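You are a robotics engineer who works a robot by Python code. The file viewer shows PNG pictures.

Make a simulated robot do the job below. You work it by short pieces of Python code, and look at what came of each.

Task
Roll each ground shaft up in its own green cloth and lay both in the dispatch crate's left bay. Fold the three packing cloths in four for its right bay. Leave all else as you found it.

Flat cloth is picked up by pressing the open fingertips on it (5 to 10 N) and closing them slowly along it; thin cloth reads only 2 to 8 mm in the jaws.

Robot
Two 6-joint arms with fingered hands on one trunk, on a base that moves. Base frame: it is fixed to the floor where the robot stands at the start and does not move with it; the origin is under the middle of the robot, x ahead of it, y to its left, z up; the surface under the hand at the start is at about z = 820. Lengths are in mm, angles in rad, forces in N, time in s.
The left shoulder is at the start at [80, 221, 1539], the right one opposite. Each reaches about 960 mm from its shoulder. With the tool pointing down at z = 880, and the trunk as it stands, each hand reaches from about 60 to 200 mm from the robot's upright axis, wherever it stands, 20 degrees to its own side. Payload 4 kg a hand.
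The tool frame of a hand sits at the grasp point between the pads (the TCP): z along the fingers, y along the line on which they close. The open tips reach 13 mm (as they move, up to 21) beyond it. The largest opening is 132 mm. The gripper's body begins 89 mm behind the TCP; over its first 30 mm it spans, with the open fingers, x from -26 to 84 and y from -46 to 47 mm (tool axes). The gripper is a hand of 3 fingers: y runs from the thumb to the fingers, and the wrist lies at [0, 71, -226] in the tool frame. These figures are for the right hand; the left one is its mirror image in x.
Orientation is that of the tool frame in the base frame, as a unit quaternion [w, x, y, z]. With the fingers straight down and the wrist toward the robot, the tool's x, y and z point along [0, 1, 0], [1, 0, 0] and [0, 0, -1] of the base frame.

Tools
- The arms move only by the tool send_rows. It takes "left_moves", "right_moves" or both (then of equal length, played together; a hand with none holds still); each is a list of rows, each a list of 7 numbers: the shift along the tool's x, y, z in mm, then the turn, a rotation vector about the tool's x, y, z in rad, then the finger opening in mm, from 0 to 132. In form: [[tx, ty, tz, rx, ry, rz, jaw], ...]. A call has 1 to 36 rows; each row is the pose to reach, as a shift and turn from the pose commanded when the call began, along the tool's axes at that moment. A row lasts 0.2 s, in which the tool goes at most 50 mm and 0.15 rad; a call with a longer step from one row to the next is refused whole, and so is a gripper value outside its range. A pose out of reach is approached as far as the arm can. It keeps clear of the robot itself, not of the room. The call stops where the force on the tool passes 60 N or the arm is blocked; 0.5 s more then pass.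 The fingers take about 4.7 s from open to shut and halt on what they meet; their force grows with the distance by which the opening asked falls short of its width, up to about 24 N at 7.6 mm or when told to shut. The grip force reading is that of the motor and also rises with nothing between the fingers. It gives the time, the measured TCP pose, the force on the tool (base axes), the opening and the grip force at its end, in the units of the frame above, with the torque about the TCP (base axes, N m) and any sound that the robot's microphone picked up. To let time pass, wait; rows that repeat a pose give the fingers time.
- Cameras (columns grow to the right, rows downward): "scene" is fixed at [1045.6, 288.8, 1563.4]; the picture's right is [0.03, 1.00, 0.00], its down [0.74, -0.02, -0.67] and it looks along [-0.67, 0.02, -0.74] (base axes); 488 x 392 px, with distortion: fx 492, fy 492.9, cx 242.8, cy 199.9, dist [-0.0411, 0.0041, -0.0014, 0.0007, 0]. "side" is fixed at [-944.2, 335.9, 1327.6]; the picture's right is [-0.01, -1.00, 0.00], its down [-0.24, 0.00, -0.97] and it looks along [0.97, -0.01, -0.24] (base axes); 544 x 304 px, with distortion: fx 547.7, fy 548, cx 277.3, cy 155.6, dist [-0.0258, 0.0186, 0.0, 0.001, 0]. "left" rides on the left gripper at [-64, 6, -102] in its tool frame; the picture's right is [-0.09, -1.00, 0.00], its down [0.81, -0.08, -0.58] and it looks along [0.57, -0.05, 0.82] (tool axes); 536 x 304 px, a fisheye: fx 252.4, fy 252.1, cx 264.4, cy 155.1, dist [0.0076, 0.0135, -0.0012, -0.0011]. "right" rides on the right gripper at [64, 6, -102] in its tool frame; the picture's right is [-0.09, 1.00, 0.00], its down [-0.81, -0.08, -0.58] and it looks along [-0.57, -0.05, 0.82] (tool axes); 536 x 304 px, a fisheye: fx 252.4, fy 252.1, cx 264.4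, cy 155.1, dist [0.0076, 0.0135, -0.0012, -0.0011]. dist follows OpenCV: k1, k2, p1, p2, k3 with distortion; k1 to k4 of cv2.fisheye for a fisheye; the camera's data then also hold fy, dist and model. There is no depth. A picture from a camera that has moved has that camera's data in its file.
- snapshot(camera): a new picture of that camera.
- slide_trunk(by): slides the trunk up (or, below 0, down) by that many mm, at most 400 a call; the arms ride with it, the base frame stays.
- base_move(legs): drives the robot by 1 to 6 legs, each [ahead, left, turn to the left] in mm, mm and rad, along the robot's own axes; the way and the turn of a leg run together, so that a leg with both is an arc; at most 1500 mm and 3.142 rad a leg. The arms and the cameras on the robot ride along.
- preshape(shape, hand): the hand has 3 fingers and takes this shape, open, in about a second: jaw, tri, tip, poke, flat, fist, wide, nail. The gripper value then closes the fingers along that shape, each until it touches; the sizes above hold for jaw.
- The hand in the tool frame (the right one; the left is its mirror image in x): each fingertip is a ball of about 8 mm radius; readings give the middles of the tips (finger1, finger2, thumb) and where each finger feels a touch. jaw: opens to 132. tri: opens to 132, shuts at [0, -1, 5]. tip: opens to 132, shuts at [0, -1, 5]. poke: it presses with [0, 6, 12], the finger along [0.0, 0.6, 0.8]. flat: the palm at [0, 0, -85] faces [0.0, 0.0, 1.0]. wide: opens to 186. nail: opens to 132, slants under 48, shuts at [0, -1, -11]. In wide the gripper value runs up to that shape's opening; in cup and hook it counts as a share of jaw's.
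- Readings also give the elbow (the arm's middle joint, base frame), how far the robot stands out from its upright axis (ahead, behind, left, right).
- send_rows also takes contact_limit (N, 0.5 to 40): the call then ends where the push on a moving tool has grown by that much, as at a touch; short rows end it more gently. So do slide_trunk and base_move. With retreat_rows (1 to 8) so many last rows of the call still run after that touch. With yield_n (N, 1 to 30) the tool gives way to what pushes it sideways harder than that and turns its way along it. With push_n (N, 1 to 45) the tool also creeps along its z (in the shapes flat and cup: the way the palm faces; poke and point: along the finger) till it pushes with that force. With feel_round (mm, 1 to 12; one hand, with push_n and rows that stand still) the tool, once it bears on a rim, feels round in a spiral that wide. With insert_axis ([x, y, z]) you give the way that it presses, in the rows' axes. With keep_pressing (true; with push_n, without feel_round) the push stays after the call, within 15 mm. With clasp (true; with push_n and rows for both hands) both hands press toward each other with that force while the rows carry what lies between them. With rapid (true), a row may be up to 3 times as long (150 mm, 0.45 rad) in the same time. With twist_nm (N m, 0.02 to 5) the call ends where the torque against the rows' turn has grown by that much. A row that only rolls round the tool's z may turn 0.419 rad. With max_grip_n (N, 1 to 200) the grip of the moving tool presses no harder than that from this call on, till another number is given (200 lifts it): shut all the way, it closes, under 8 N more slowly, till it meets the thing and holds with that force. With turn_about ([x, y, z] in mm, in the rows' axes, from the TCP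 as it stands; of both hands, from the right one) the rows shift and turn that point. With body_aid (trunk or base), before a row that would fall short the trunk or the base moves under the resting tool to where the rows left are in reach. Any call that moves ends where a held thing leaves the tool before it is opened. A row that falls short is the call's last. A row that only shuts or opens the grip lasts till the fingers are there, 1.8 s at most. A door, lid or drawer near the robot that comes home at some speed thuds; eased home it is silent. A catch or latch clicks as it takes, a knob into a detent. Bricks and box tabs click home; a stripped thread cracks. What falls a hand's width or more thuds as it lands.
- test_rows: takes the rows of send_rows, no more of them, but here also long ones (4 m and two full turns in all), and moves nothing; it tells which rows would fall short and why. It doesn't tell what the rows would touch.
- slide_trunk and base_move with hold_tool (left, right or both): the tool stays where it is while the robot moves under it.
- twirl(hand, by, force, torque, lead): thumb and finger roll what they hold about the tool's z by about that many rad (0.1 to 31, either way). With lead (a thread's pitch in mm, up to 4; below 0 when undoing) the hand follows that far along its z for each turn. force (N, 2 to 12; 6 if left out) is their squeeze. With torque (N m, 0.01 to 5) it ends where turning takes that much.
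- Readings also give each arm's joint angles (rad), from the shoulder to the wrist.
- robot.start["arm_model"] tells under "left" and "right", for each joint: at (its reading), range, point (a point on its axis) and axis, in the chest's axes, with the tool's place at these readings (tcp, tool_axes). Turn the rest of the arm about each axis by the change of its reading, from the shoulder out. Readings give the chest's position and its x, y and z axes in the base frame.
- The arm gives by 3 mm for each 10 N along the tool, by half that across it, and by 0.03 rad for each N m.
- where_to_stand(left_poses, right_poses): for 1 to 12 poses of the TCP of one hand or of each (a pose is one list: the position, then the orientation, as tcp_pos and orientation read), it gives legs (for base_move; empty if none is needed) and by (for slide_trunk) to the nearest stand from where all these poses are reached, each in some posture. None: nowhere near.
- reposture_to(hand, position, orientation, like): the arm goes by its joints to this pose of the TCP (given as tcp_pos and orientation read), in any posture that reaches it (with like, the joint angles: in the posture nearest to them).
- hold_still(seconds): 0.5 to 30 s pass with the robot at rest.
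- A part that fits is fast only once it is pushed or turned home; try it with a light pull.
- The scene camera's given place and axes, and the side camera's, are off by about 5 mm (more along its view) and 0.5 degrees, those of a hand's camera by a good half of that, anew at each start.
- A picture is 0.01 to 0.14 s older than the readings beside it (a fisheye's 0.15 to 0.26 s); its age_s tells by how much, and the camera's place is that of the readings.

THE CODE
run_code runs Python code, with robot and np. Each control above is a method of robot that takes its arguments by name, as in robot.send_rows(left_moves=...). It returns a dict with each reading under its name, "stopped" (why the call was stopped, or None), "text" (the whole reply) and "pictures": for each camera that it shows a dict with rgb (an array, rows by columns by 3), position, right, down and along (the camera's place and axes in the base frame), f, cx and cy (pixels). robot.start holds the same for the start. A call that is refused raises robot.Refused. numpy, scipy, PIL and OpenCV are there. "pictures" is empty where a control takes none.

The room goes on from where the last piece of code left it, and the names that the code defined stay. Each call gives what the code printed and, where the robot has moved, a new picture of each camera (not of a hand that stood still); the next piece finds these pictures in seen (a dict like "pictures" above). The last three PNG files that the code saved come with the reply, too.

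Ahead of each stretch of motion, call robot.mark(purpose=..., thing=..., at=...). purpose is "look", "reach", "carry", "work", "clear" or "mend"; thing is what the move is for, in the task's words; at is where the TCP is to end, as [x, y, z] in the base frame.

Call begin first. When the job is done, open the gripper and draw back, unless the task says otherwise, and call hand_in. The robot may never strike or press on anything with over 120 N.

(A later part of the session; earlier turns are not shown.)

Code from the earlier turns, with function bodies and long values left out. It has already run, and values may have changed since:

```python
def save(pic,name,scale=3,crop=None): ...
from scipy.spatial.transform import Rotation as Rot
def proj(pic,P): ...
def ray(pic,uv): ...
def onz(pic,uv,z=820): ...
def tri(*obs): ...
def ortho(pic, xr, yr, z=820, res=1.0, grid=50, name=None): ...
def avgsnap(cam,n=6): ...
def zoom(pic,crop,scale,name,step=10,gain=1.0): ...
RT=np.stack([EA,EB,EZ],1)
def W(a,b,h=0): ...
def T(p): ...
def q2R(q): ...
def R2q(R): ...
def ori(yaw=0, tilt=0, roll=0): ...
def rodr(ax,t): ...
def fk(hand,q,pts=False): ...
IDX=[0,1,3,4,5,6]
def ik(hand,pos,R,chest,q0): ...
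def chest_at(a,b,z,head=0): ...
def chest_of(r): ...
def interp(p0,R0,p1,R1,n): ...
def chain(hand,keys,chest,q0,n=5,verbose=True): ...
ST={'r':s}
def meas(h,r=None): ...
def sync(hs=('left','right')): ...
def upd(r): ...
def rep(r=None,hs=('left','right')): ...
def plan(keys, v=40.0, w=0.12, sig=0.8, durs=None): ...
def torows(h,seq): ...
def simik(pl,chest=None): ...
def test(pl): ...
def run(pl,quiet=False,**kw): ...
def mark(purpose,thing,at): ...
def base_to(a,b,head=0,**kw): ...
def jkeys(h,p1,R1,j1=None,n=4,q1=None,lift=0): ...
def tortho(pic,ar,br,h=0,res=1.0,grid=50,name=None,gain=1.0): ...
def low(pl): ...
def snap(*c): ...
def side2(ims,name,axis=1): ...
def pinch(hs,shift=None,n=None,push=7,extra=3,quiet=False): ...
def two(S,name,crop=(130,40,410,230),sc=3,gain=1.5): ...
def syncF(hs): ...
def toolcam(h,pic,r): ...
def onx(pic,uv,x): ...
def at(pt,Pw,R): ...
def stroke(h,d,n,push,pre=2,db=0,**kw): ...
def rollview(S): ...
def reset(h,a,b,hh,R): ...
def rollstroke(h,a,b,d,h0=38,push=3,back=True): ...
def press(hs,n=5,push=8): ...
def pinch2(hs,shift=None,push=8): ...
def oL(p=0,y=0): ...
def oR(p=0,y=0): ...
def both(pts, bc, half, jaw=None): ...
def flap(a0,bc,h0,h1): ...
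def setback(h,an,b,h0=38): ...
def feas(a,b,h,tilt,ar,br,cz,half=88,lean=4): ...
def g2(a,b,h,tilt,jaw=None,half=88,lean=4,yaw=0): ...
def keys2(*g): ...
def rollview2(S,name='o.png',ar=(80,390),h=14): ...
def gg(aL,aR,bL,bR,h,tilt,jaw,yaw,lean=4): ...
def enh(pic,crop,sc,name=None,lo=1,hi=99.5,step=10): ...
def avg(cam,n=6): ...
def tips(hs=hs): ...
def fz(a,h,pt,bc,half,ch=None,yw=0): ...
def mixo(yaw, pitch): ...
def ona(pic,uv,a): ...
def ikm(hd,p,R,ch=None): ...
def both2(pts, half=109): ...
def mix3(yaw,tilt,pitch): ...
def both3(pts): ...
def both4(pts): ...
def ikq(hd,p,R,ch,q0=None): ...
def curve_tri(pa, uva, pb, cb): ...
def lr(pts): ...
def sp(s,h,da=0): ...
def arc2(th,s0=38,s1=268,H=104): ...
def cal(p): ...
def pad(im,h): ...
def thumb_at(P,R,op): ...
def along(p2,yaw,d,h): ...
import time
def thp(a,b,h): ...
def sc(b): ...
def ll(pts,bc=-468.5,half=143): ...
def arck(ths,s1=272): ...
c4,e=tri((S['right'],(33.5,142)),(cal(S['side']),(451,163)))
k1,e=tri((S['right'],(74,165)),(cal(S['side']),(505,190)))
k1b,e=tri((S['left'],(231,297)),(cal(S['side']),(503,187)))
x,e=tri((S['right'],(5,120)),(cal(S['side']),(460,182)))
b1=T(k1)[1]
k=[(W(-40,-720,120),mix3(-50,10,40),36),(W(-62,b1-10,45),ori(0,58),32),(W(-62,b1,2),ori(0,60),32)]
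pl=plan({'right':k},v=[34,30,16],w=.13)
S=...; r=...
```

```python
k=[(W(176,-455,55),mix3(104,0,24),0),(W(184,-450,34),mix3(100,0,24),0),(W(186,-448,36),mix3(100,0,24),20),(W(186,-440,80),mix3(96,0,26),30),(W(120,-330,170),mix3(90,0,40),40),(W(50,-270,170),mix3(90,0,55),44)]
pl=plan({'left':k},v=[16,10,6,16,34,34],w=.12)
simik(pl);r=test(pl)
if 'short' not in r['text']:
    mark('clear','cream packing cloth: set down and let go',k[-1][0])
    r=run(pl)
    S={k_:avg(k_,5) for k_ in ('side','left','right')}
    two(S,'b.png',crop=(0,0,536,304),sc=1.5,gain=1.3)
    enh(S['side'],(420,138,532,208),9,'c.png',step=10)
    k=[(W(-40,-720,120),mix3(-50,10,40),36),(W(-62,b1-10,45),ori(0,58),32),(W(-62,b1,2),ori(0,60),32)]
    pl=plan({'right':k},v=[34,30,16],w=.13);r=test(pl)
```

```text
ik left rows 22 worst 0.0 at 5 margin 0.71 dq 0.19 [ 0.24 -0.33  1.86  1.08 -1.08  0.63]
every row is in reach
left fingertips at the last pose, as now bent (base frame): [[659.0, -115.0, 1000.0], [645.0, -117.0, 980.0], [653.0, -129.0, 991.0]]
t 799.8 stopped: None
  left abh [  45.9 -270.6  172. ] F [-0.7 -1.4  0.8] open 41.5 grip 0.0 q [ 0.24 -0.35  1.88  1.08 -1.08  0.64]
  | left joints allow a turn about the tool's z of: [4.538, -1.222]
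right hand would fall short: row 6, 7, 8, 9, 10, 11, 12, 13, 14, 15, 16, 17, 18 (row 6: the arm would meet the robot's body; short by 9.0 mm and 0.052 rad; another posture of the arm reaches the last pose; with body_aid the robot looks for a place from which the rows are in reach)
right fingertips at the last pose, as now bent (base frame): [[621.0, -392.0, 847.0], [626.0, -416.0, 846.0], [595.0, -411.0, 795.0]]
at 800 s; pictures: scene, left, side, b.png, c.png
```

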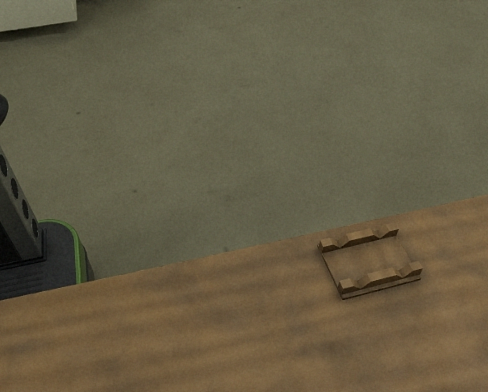

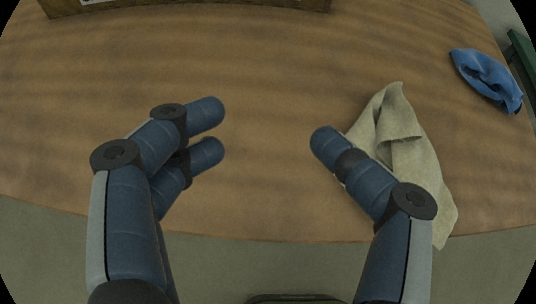

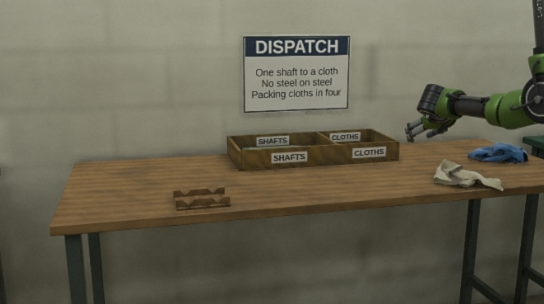

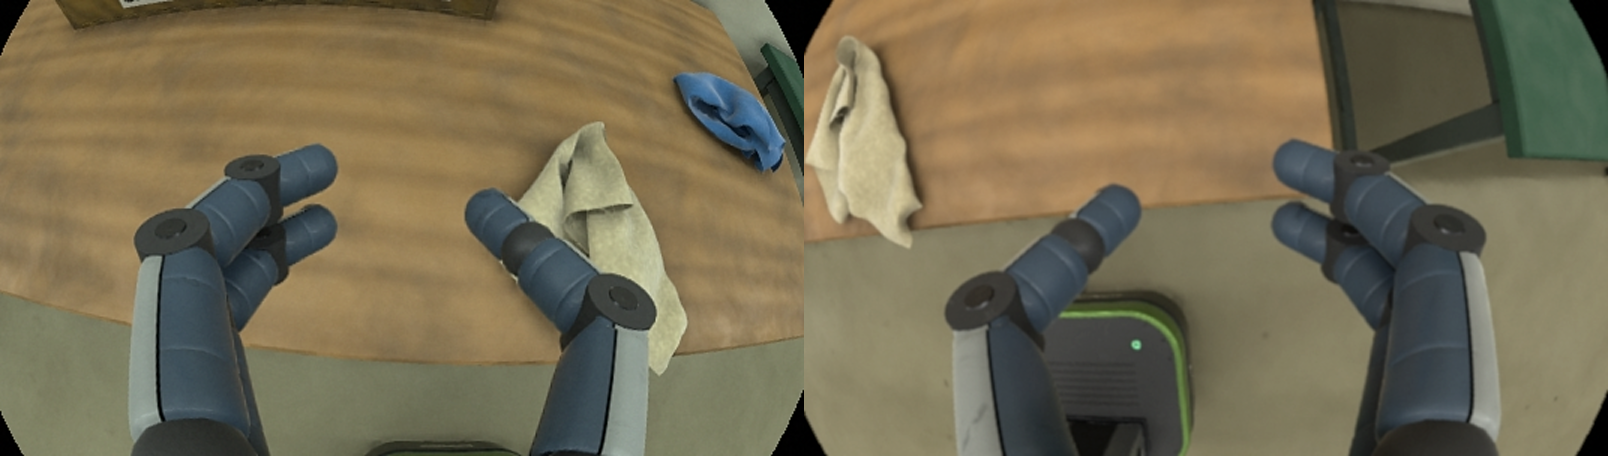

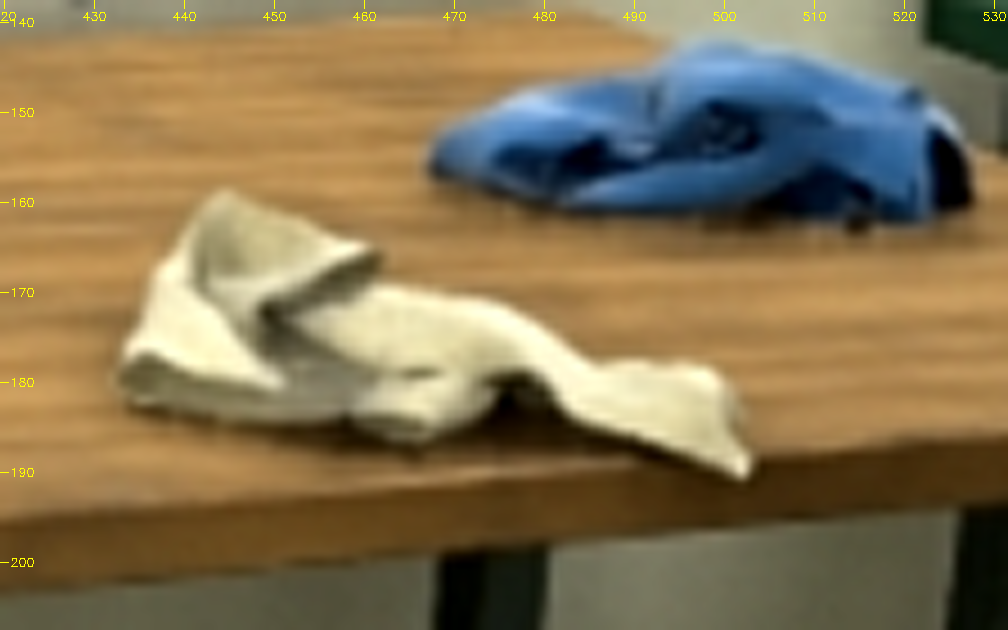

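```python
k1,e=tri((S['right'],(70.5,164)),(cal(S['side']),(502,191)),(S['left'],(439.5,249.5)));print('K1',T(k1),e)
b1=T(k1)[1]
r=ST['r'];print(T(r['left_elbow']),T(r['right_elbow']),r['chest position'])
for kk in ([(W(-20,-790,130),mix3(-45,0,34),36),(W(-45,-690,80),ori(0,48),34),(W(-62,b1-20,30),ori(0,58),32),(W(-62,b1,2),ori(0,60),32)],
           [(W(-20,-790,130),mix3(-45,0,34),36),(W(-45,-690,80),ori(10,48),34),(W(-62,b1-30,30),ori(15,58),32),(W(-62,b1-12,2),ori(15,60),32)]):
    pl=plan({'right':kk},v=[34,34,30,16],w=.13);simik(pl);r=test(pl)
```

```text
K1 [ -14.68743942 -528.4994811    -3.7       ] [1.8, 2.4, 2.0]
[-470.94758576 -281.84725859  354.        ] [-399.29058142 -684.41312119  343.        ] [209.5, -443.8, 1538.7]
 ik right rows 22 worst 0.0 at 12 margin 0.18 dq 0.16 [-0.83 -0.27  1.43 -0.31 -0.94  0.99]
every row is in reach
right fingertips at the last pose, as now bent (base frame): [[619.0, -384.0, 847.0], [624.0, -407.0, 846.0], [593.0, -403.0, 795.0]]
 ik right rows 23 worst 0.0 at 2 margin 0.18 dq 0.13 [-0.63 -0.35  1.48 -0.17 -0.82  0.46]
every row is in reach
right fingertips at the last pose, as now bent (base frame): [[617.0, -392.0, 847.0], [628.0, -413.0, 846.0], [596.0, -417.0, 795.0]]
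at 800 s; pictures: scene, side
```

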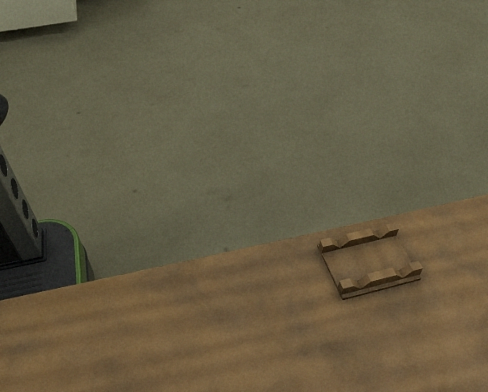

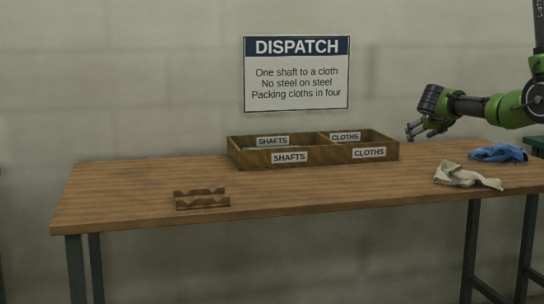

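```python
kk=[(W(-20,-790,130),mix3(-45,0,34),36),(W(-45,-690,80),ori(5,48),34),(W(-58,b1-20,30),ori(5,58),32),(W(-52,b1-3,3),ori(5,60),32)]
pl=plan({'right':kk},v=[34,34,30,16],w=.13);r=test(pl)
if 'short' not in r['text']:
    mark('reach','cream packing cloth: free corner',kk[-1][0])
    r=run(pl)
    S={k_:avg(k_,5) for k_ in ('side','left','right')}
    two(S,'b.png',crop=(0,0,536,304),sc=1.5,gain=1.3)
    enh(S['right'],(190,20,390,200),5.5,'a.png',step=20)
    enh(S['side'],(432,138,544,218),9,'c.png',step=10)
```

```text
every row is in reach
right fingertips at the last pose, as now bent (base frame): [[628.0, -383.0, 848.0], [635.0, -406.0, 847.0], [603.0, -404.0, 796.0]]
t 805.7 stopped: None
  right abh [ -54.2 -532.1    4.3] F [-4.2  2.6 -4.3] open 31.8 grip 0.0 q [-0.75 -0.3   1.46 -0.27 -0.9   0.8 ]
  | right joints allow a turn about the tool's z of: [1.047, -3.84]
at 806 s; pictures: scene, right, side, b.png, a.png, c.png
```

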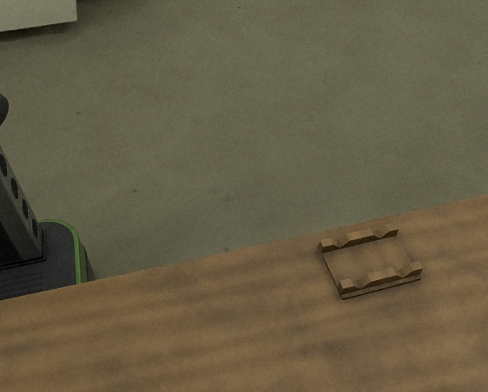

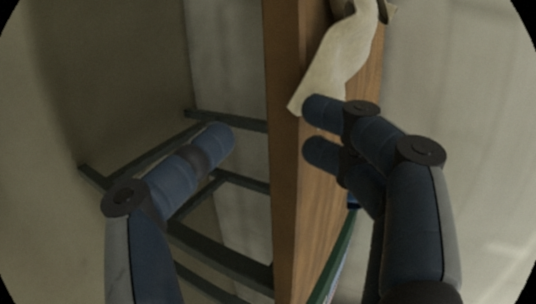

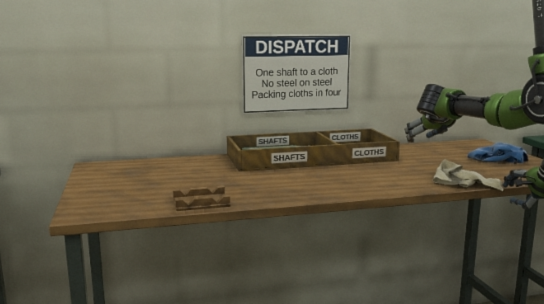

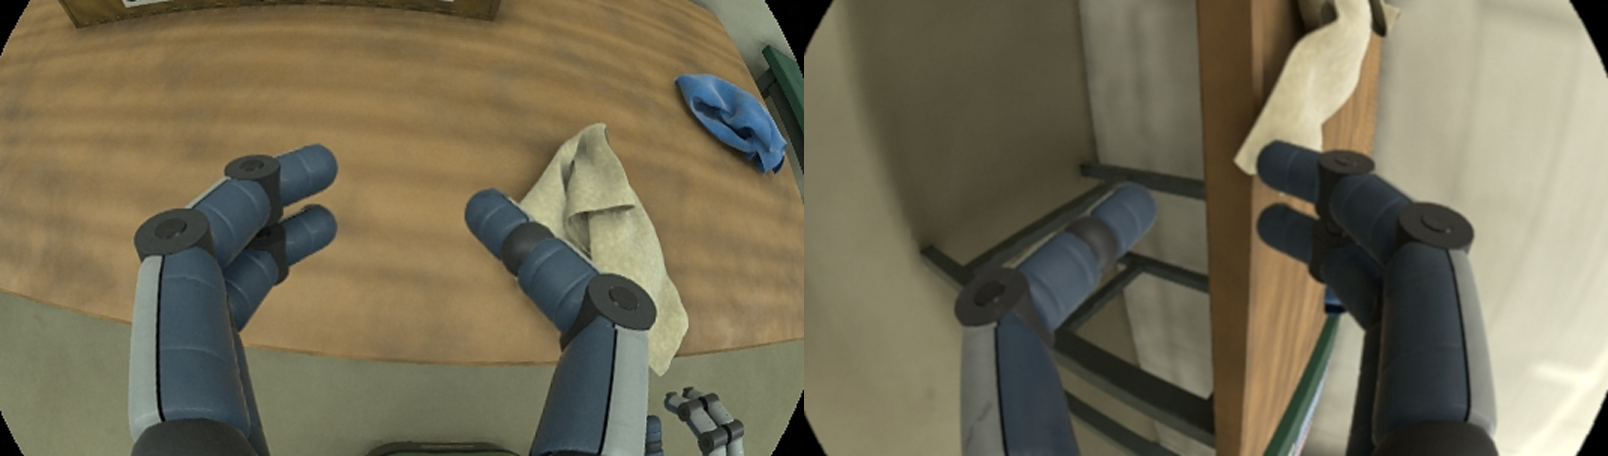

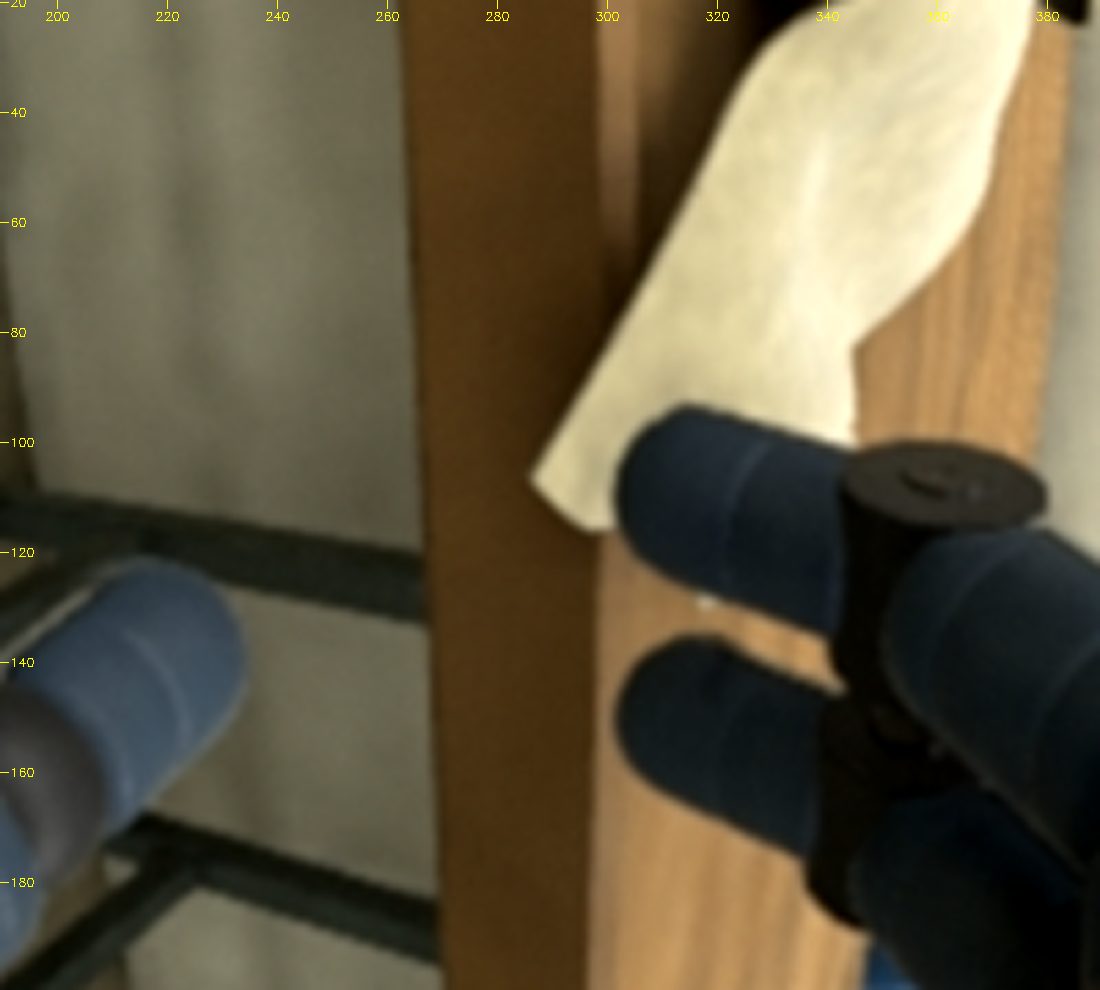

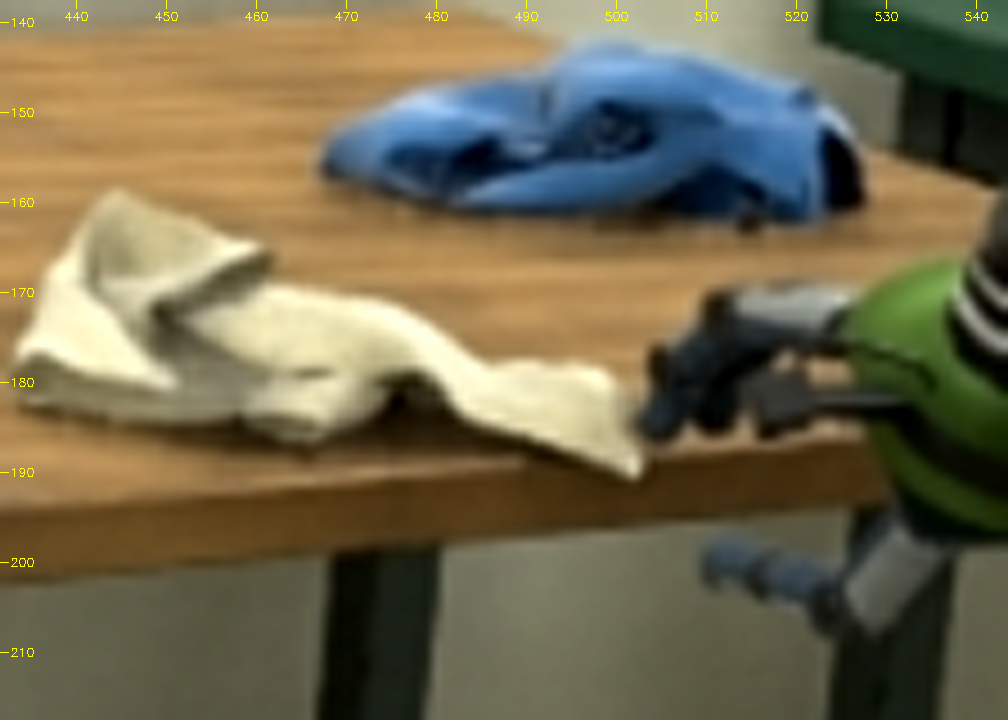

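```python
k1,e=tri((S['right'],(286,106)),(cal(S['side']),(502.5,191)),(S['left'],(439.5,249.5)));print('K1',T(k1),e)
Rg=ori(5,60);b=-526
pts=[(-36,-18,44),(-11.5,-18,44),(-11,-4,42),(-8,7,36),(-1,11.5,26),(4,12,13),(5,13,0)]
k=[(thumb_at(W(a_,b+(a_+10)*.09,h_),Rg,o),Rg,o) for a_,h_,o in pts]
pl=plan({'right':k},v=[14,10,6,5,5,4,4],w=.1,sig=.5);pl['right']+=pl['right'][-1:]*4
r=test(pl)
if 'short' not in r['text']:
    r=run(pl,contact_limit=12)
    S={k_:avg(k_,4) for k_ in ('side','left','right')}
    enh(S['right'],(170,20,370,220),5,'a.png',step=20)
    enh(S['left'],(340,60,536,290),4,'b.png',step=20)
    print(r['right_fingertips'])
```

```text
K1 [ -15.14149572 -529.11089984   -4.1       ] [1.8, 2.0, 1.4]
every row is in reach
right fingertips at the last pose, as now bent (base frame): [[682.0, -363.0, 858.0], [689.0, -386.0, 858.0], [661.0, -383.0, 816.0]]
t 811.4 stopped: None
  right abh [   6.2 -524.7   19.6] F [-4.3  2.9 -3.9] open 0.0 grip 23.8 q [-0.62 -0.19  1.42 -0.22 -0.94  0.63]
  | left_mean force: [-0.25, -1.32, 0.81] | right_mean force: [-4.8, 1.78, -3.98] | right joints allow a turn about the tool's z of: [2.094, -3.665]
[[12.3, 4.8, 4.7], [-12.1, 5.0, 7.4], [-0.2, -5.1, 4.3]]
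at 811 s; pictures: scene, right, side, a.png, b.png
```

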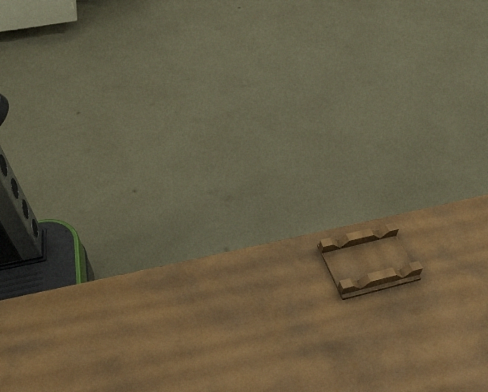

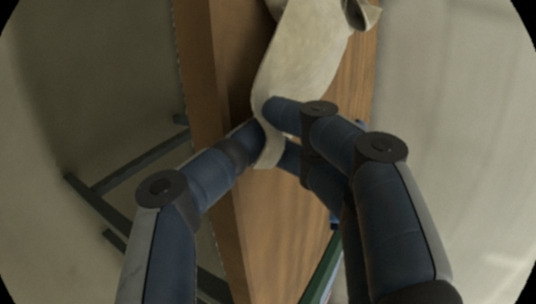

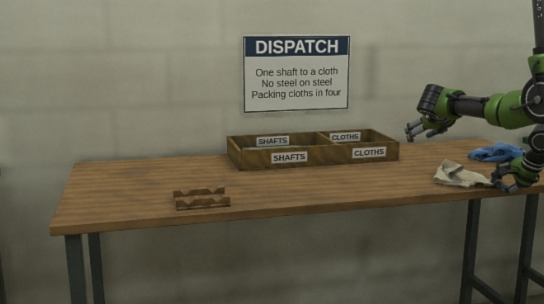

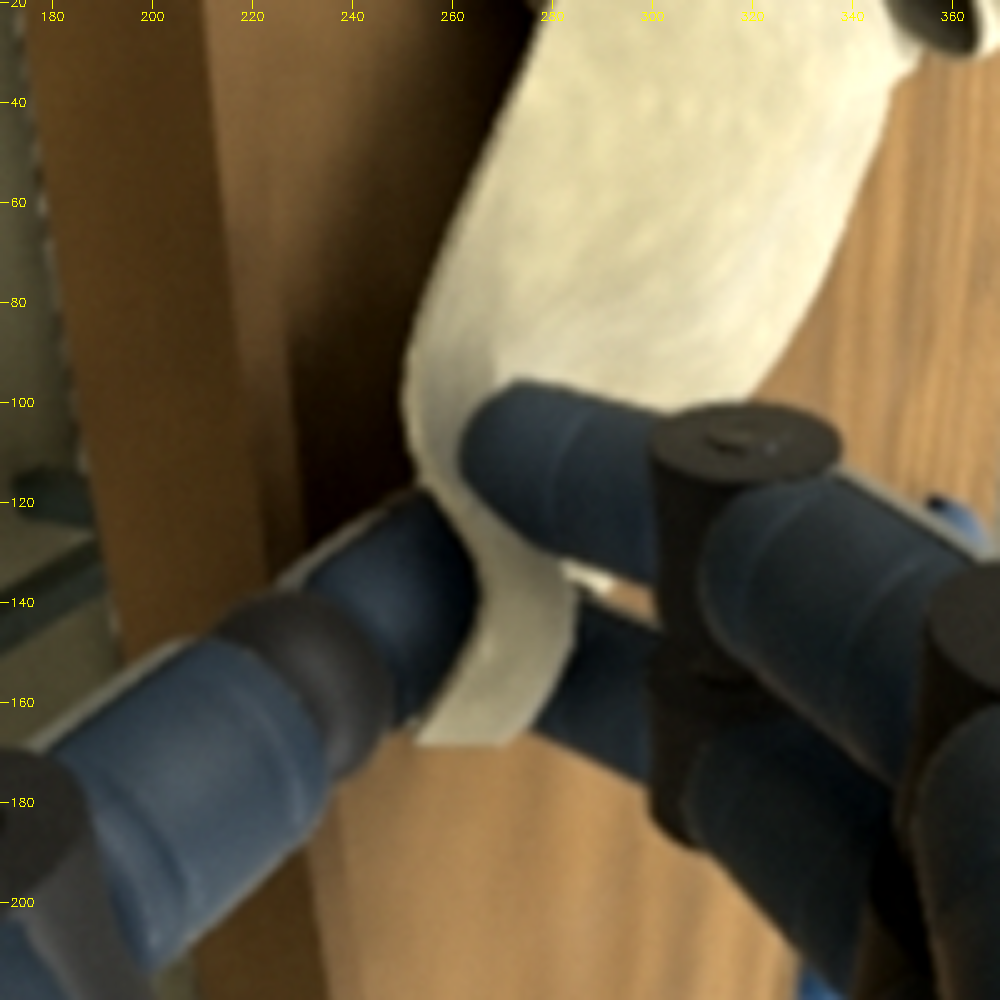

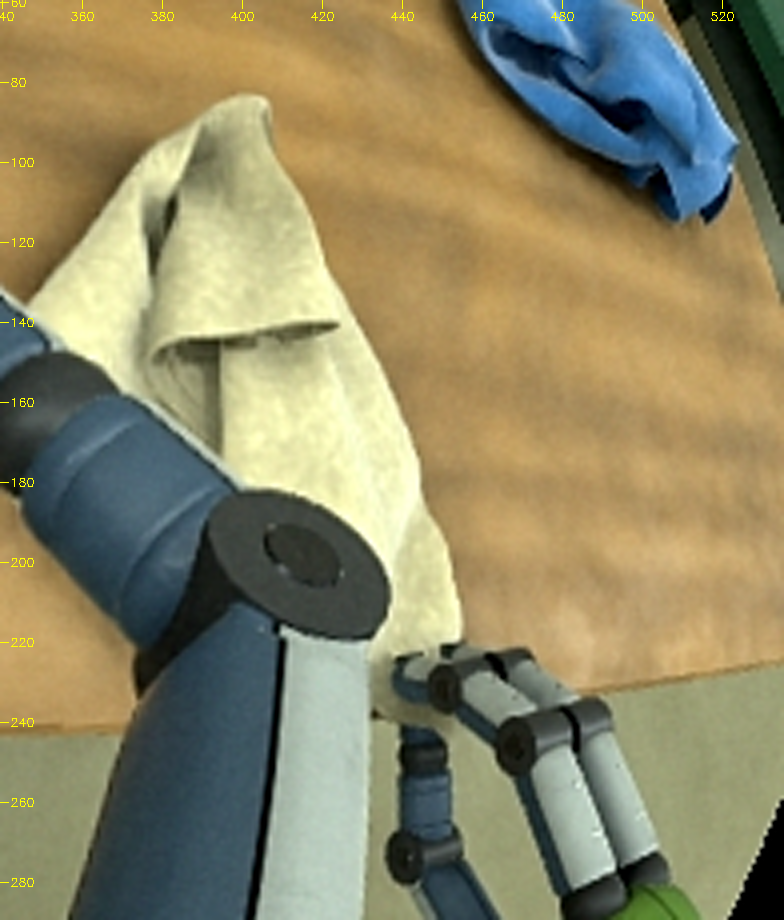

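```python
k=[(W(14,-524,50),ori(5,60),0),(W(80,-515,190),ori(12,62),0),(W(130,-505,330),ori(22,68),0),(W(150,-500,425),ori(30,72),0)]
pl=plan({'right':k},v=[12,30,30,24],w=.1);simik(pl);r=test(pl)
if 'short' not in r['text']:
    mark('work','cream packing cloth: hang it from one corner',k[-1][0])
    r=run(pl);time.sleep(2)
    S={k_:avg(k_,4) for k_ in ('side','left','right')}
    two(S,'b.png',crop=(0,0,536,304),sc=1.5,gain=1.3)
    enh(S['side'],(410,30,530,190),6,'c.png',step=10)
```

```text
ik right rows 20 worst 0.0 at 5 margin 0.23 dq 0.07 [-0.28  0.18  2.14  0.13 -1.77 -0.18]
every row is in reach
right fingertips at the last pose, as now bent (base frame): [[797.0, -310.0, 1250.0], [815.0, -327.0, 1250.0], [803.0, -321.0, 1241.0]]
t 816.0 stopped: None
  right abh [ 146.8 -500.6  427.4] F [-4.2  3.7 -5. ] open 0.0 grip 24.1 q [-0.28  0.16  2.17  0.13 -1.78 -0.18]
  | right joints allow a turn about the tool's z of: [3.316, -2.793]
at 819 s; pictures: scene, right, side, b.png, c.png
```

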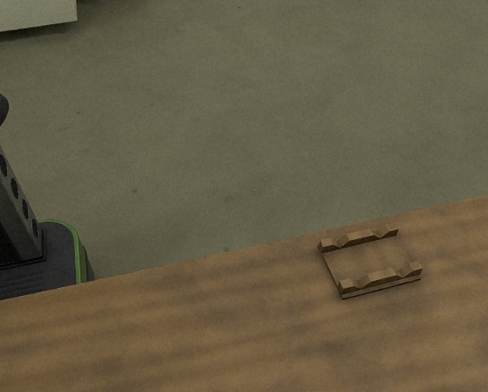

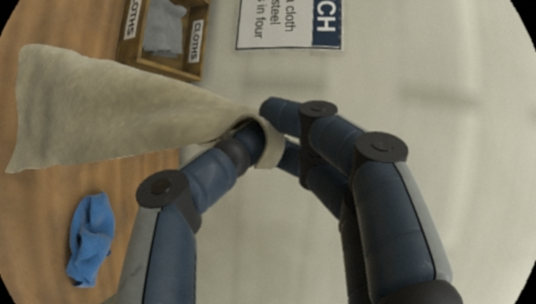

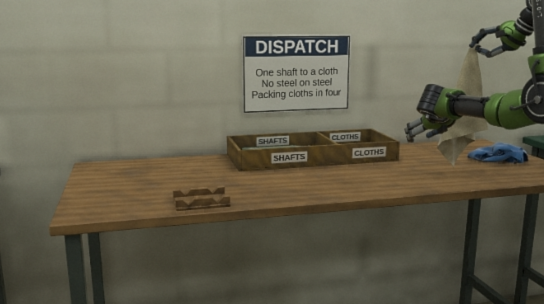

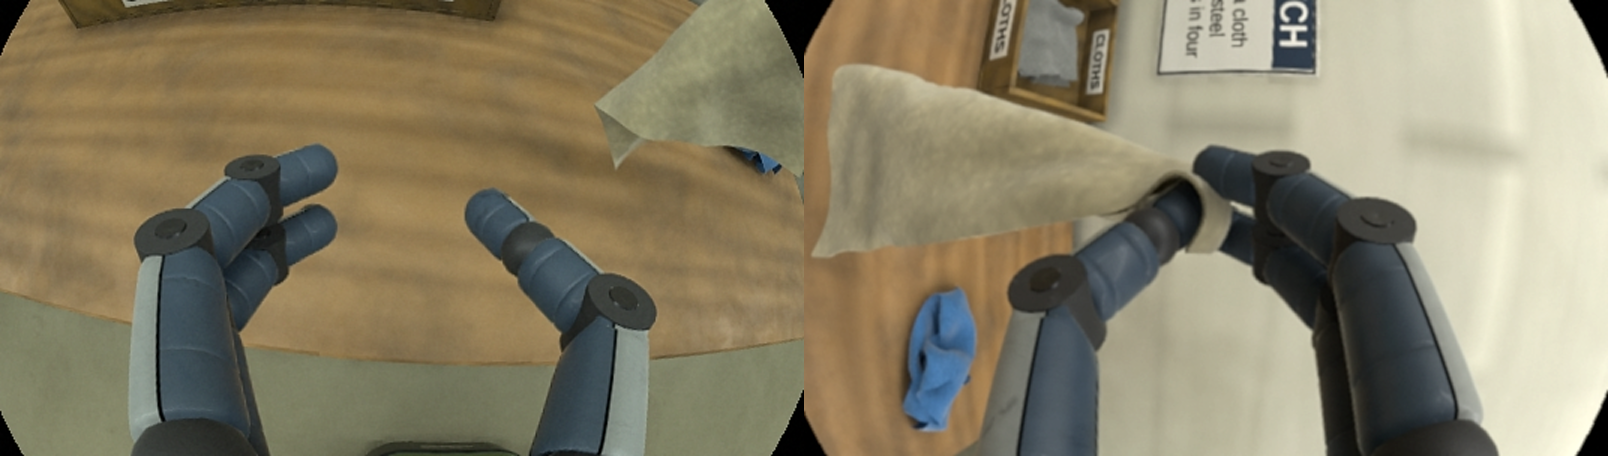

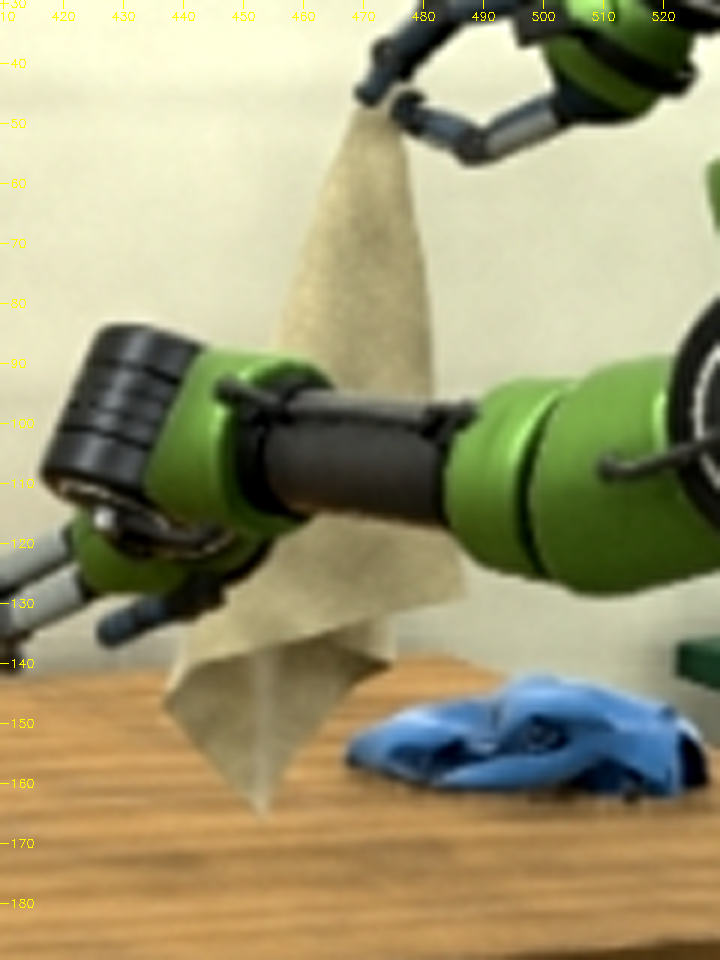

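```python
A,e=tri((S['right'],(6,172)),(cal(S['side']),(487,129)));print('A',T(A),e)
D,e=tri((S['left'],(411,112)),(cal(S['side']),(453,165)));print('D',T(D),e)
F,e=tri((S['left'],(397,70)),(cal(S['side']),(437,146.5)),(S['right'],(25,47)));print('fold',T(F),e)
kR=[(W(160,-502,420),mix3(-15,35,35),0),(W(172,-505,412),mix3(-50,12,52),0),(W(185,-505,405),mix3(-70,0,56),0)]
kL=[(W(20,-330,160),mix3(90,0,60),44),(W(-10,-400,145),mix3(90,0,66),44),(W(-20,-440,135),mix3(90,0,70),44)]
for kk in kR: print(np.round(RT.T@kk[1],2).T.tolist())
pl=plan({'left':kL,'right':kR},v=26,w=.09);simik(pl);r=test(pl)
```

```text
A [ 109.30598827 -546.11424447  163.2       ] [1.5, 1.5]
D [ 169.45830132 -471.83215219   33.2       ] [2.1, 2.1]
fold [ 152.00373016 -398.38762928  108.7       ] [11.3, 6.1, 10.3]
[[0.21, 0.97, 0.15], [0.32, -0.21, 0.92], [0.92, -0.15, -0.35]]
[[0.47, 0.64, 0.6], [0.22, -0.75, 0.62], [0.85, -0.16, -0.5]]
[[0.53, 0.34, 0.78], [0.19, -0.94, 0.28], [0.83, -0.0, -0.56]]
 ik left rows 23 worst 0.0 at 20 margin 0.6 dq 0.24 [-0.63 -0.44  1.66  2.27 -0.12 -0.49]
 ik right rows 23 worst 0.0 at 9 margin 0.2 dq 0.1 [-0.32  0.24  2.02  0.43 -1.44  1.33]
every row is in reach
left fingertips at the last pose, as now bent (base frame): [[625.0, -274.0, 966.0], [617.0, -276.0, 943.0], [633.0, -334.0, 955.0]]
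right fingertips at the last pose, as now bent (base frame): [[847.0, -317.0, 1235.0], [839.0, -329.0, 1215.0], [838.0, -315.0, 1223.0]]
at 820 s; pictures: scene, side
```

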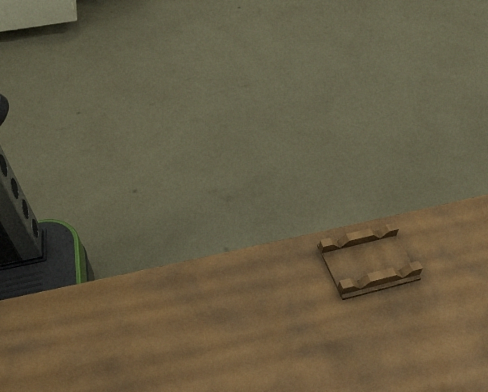

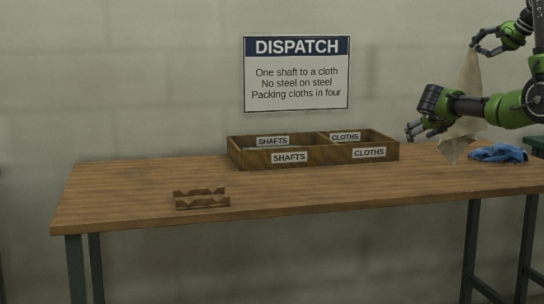

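```python
def yz(y,R): return Rot.from_euler('z',y,degrees=True).as_matrix()@R
ch=chest_of(ST['r']);q0=np.array(ST['r']['left_joint angles'])
for yw_ in (0,-20,-35,-50):
  for pt in (50,58):
    for P in (W(150,-450,140),W(150-90*np.cos(np.radians(yw_)),-450-90*np.sin(np.radians(yw_)),160)):
        q,e,m=ik('left',P,yz(yw_,oL(pt)),ch,q0);print(yw_,pt,T(P).round(0),round(e,1),round(m,2),q[IDX].round(2))
```

```text
0 50 [ 150. -450.  140.] 0.0 1.06 [-0.32  0.    1.5   0.76 -0.66  1.15]
0 50 [  60. -450.  160.] 0.0 0.78 [-0.42 -0.23  1.79  0.62 -0.64  1.33]
0 58 [ 150. -450.  140.] 0.0 1.1 [-0.34 -0.03  1.46  0.93 -0.51  0.9 ]
0 58 [  60. -450.  160.] 0.0 0.82 [-0.45 -0.26  1.74  0.74 -0.46  1.13]
-20 50 [ 150. -450.  140.] 0.0 0.95 [-0.16  0.06  1.44  1.02 -1.06  0.72]
-20 50 [  65. -419.  160.] 0.0 0.81 [-0.11 -0.18  1.75  1.   -1.14  0.76]
-20 58 [ 150. -450.  140.] 0.0 1.04 [-0.15  0.02  1.4   1.16 -0.97  0.5 ]
-20 58 [  65. -419.  160.] 0.0 0.86 [-0.1  -0.22  1.71  1.13 -1.05  0.54]
-35 50 [ 150. -450.  140.] 0.0 0.66 [-0.08  0.15  1.32  1.06 -1.35  0.52]
-35 50 [  76. -398.  160.] 0.0 0.5 [ 0.05 -0.06  1.63  1.05 -1.5   0.53]
-35 58 [ 150. -450.  140.] 0.0 0.71 [-0.06  0.13  1.28  1.18 -1.29  0.33]
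-35 58 [  76. -398.  160.] 0.0 0.55 [ 0.08 -0.09  1.59  1.16 -1.45  0.35]
-50 50 [ 150. -450.  140.] 0.0 0.41 [-0.03  0.28  1.15  1.05 -1.59  0.32]
-50 50 [  92. -381.  160.] 0.0 0.22 [ 0.13  0.11  1.43  1.04 -1.79  0.34]
-50 58 [ 150. -450.  140.] 0.0 0.44 [ 0.    0.27  1.09  1.15 -1.56  0.16]
-50 58 [  92. -381.  160.] 0.0 0.24 [ 0.17  0.1   1.38  1.12 -1.76  0.19]
at 820 s; pictures: none, as the robot has not moved
```

```python
kR=[(W(160,-502,422),mix3(-15,35,35),0),(W(174,-505,416),mix3(-50,12,52),0),(W(188,-508,410),mix3(-84,0,56),0)]
kL=[(W(45,-290,172),yz(-8,oL(55)),44),(W(52,-335,172),yz(-20,oL(56)),44),(W(60,-378,170),yz(-30,oL(57)),44)]
pl=plan({'left':kL,'right':kR},v=26,w=.09);simik(pl);r=test(pl)
if 'short' not in r['text']:
    mark('reach','cream packing cloth: hanging second corner',kL[-1][0])
    r=run(pl);time.sleep(2.5)
    S={k_:avg(k_,4) for k_ in ('side','left','right')}
    two(S,'b.png',crop=(0,0,536,304),sc=1.5,gain=1.3)
    enh(S['side'],(410,30,530,190),6,'c.png',step=10)
```

```text
ik left rows 25 worst 0.0 at 23 margin 0.58 dq 0.03 [ 0.12 -0.17  1.7   1.14 -1.43  0.42]
 ik right rows 25 worst 0.0 at 24 margin 0.2 dq 0.1 [-0.31  0.21  2.03  0.47 -1.27  1.5 ]
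every row is in reach
left fingertips at the last pose, as now bent (base frame): [[705.0, -201.0, 999.0], [692.0, -198.0, 978.0], [680.0, -256.0, 990.0]]
right fingertips at the last pose, as now bent (base frame): [[851.0, -323.0, 1240.0], [841.0, -329.0, 1219.0], [842.0, -317.0, 1229.0]]
t 826.1 stopped: None
  left abh [  56.6 -378.9  172. ] F [-0.6  0.9  0.1] open 41.5 grip 0.0 q [ 0.12 -0.19  1.74  1.14 -1.43  0.43]
  right abh [ 184.  -508.2  412.5] F [-4.5  2.4 -4.4] open 0.0 grip 23.8 q [-0.31  0.19  2.07  0.46 -1.28  1.5 ]
  | left joints allow a turn about the tool's z of: [3.665, -1.92] | right joints allow a turn about the tool's z of: [1.047, -1.222]
at 827 s; pictures: scene, right, left, side, b.png, c.png
```

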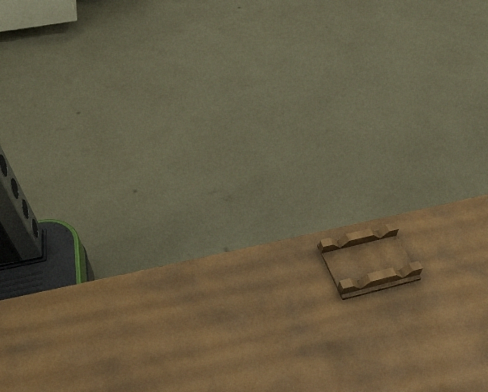

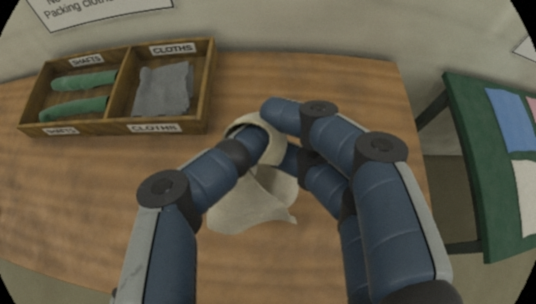

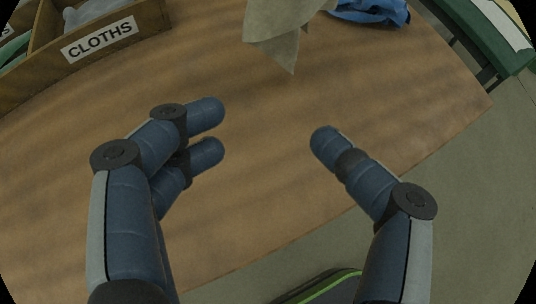

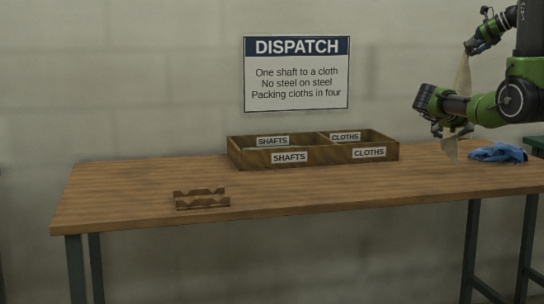

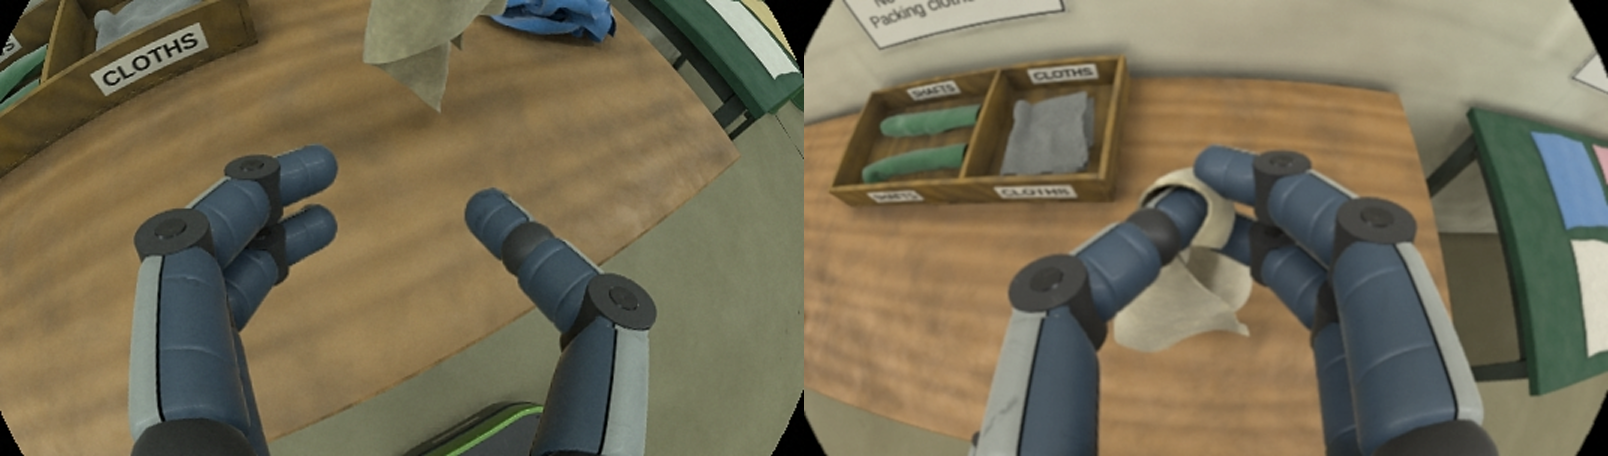

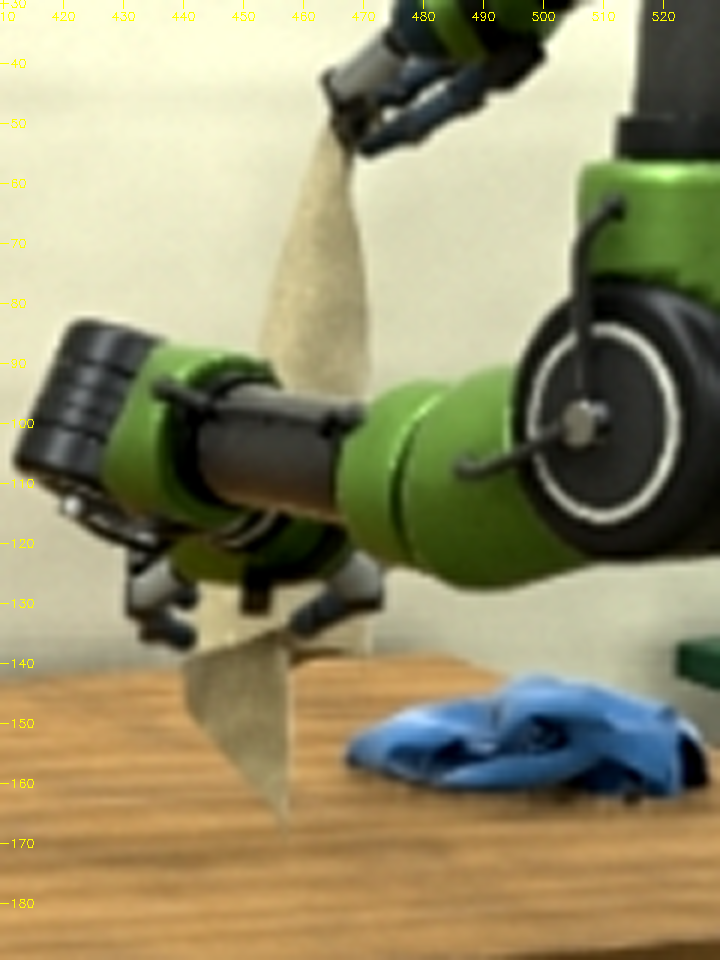

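```python
time.sleep(1.5)
S={k_:avg(k_,6) for k_ in ('side','left','right')}
enh(S['right'],(190,130,320,250),7,'a.png',step=10)
enh(S['left'],(225,0,365,85),7,'b.png',step=10);
```

```text
at 827 s; pictures: a.png, b.png
```

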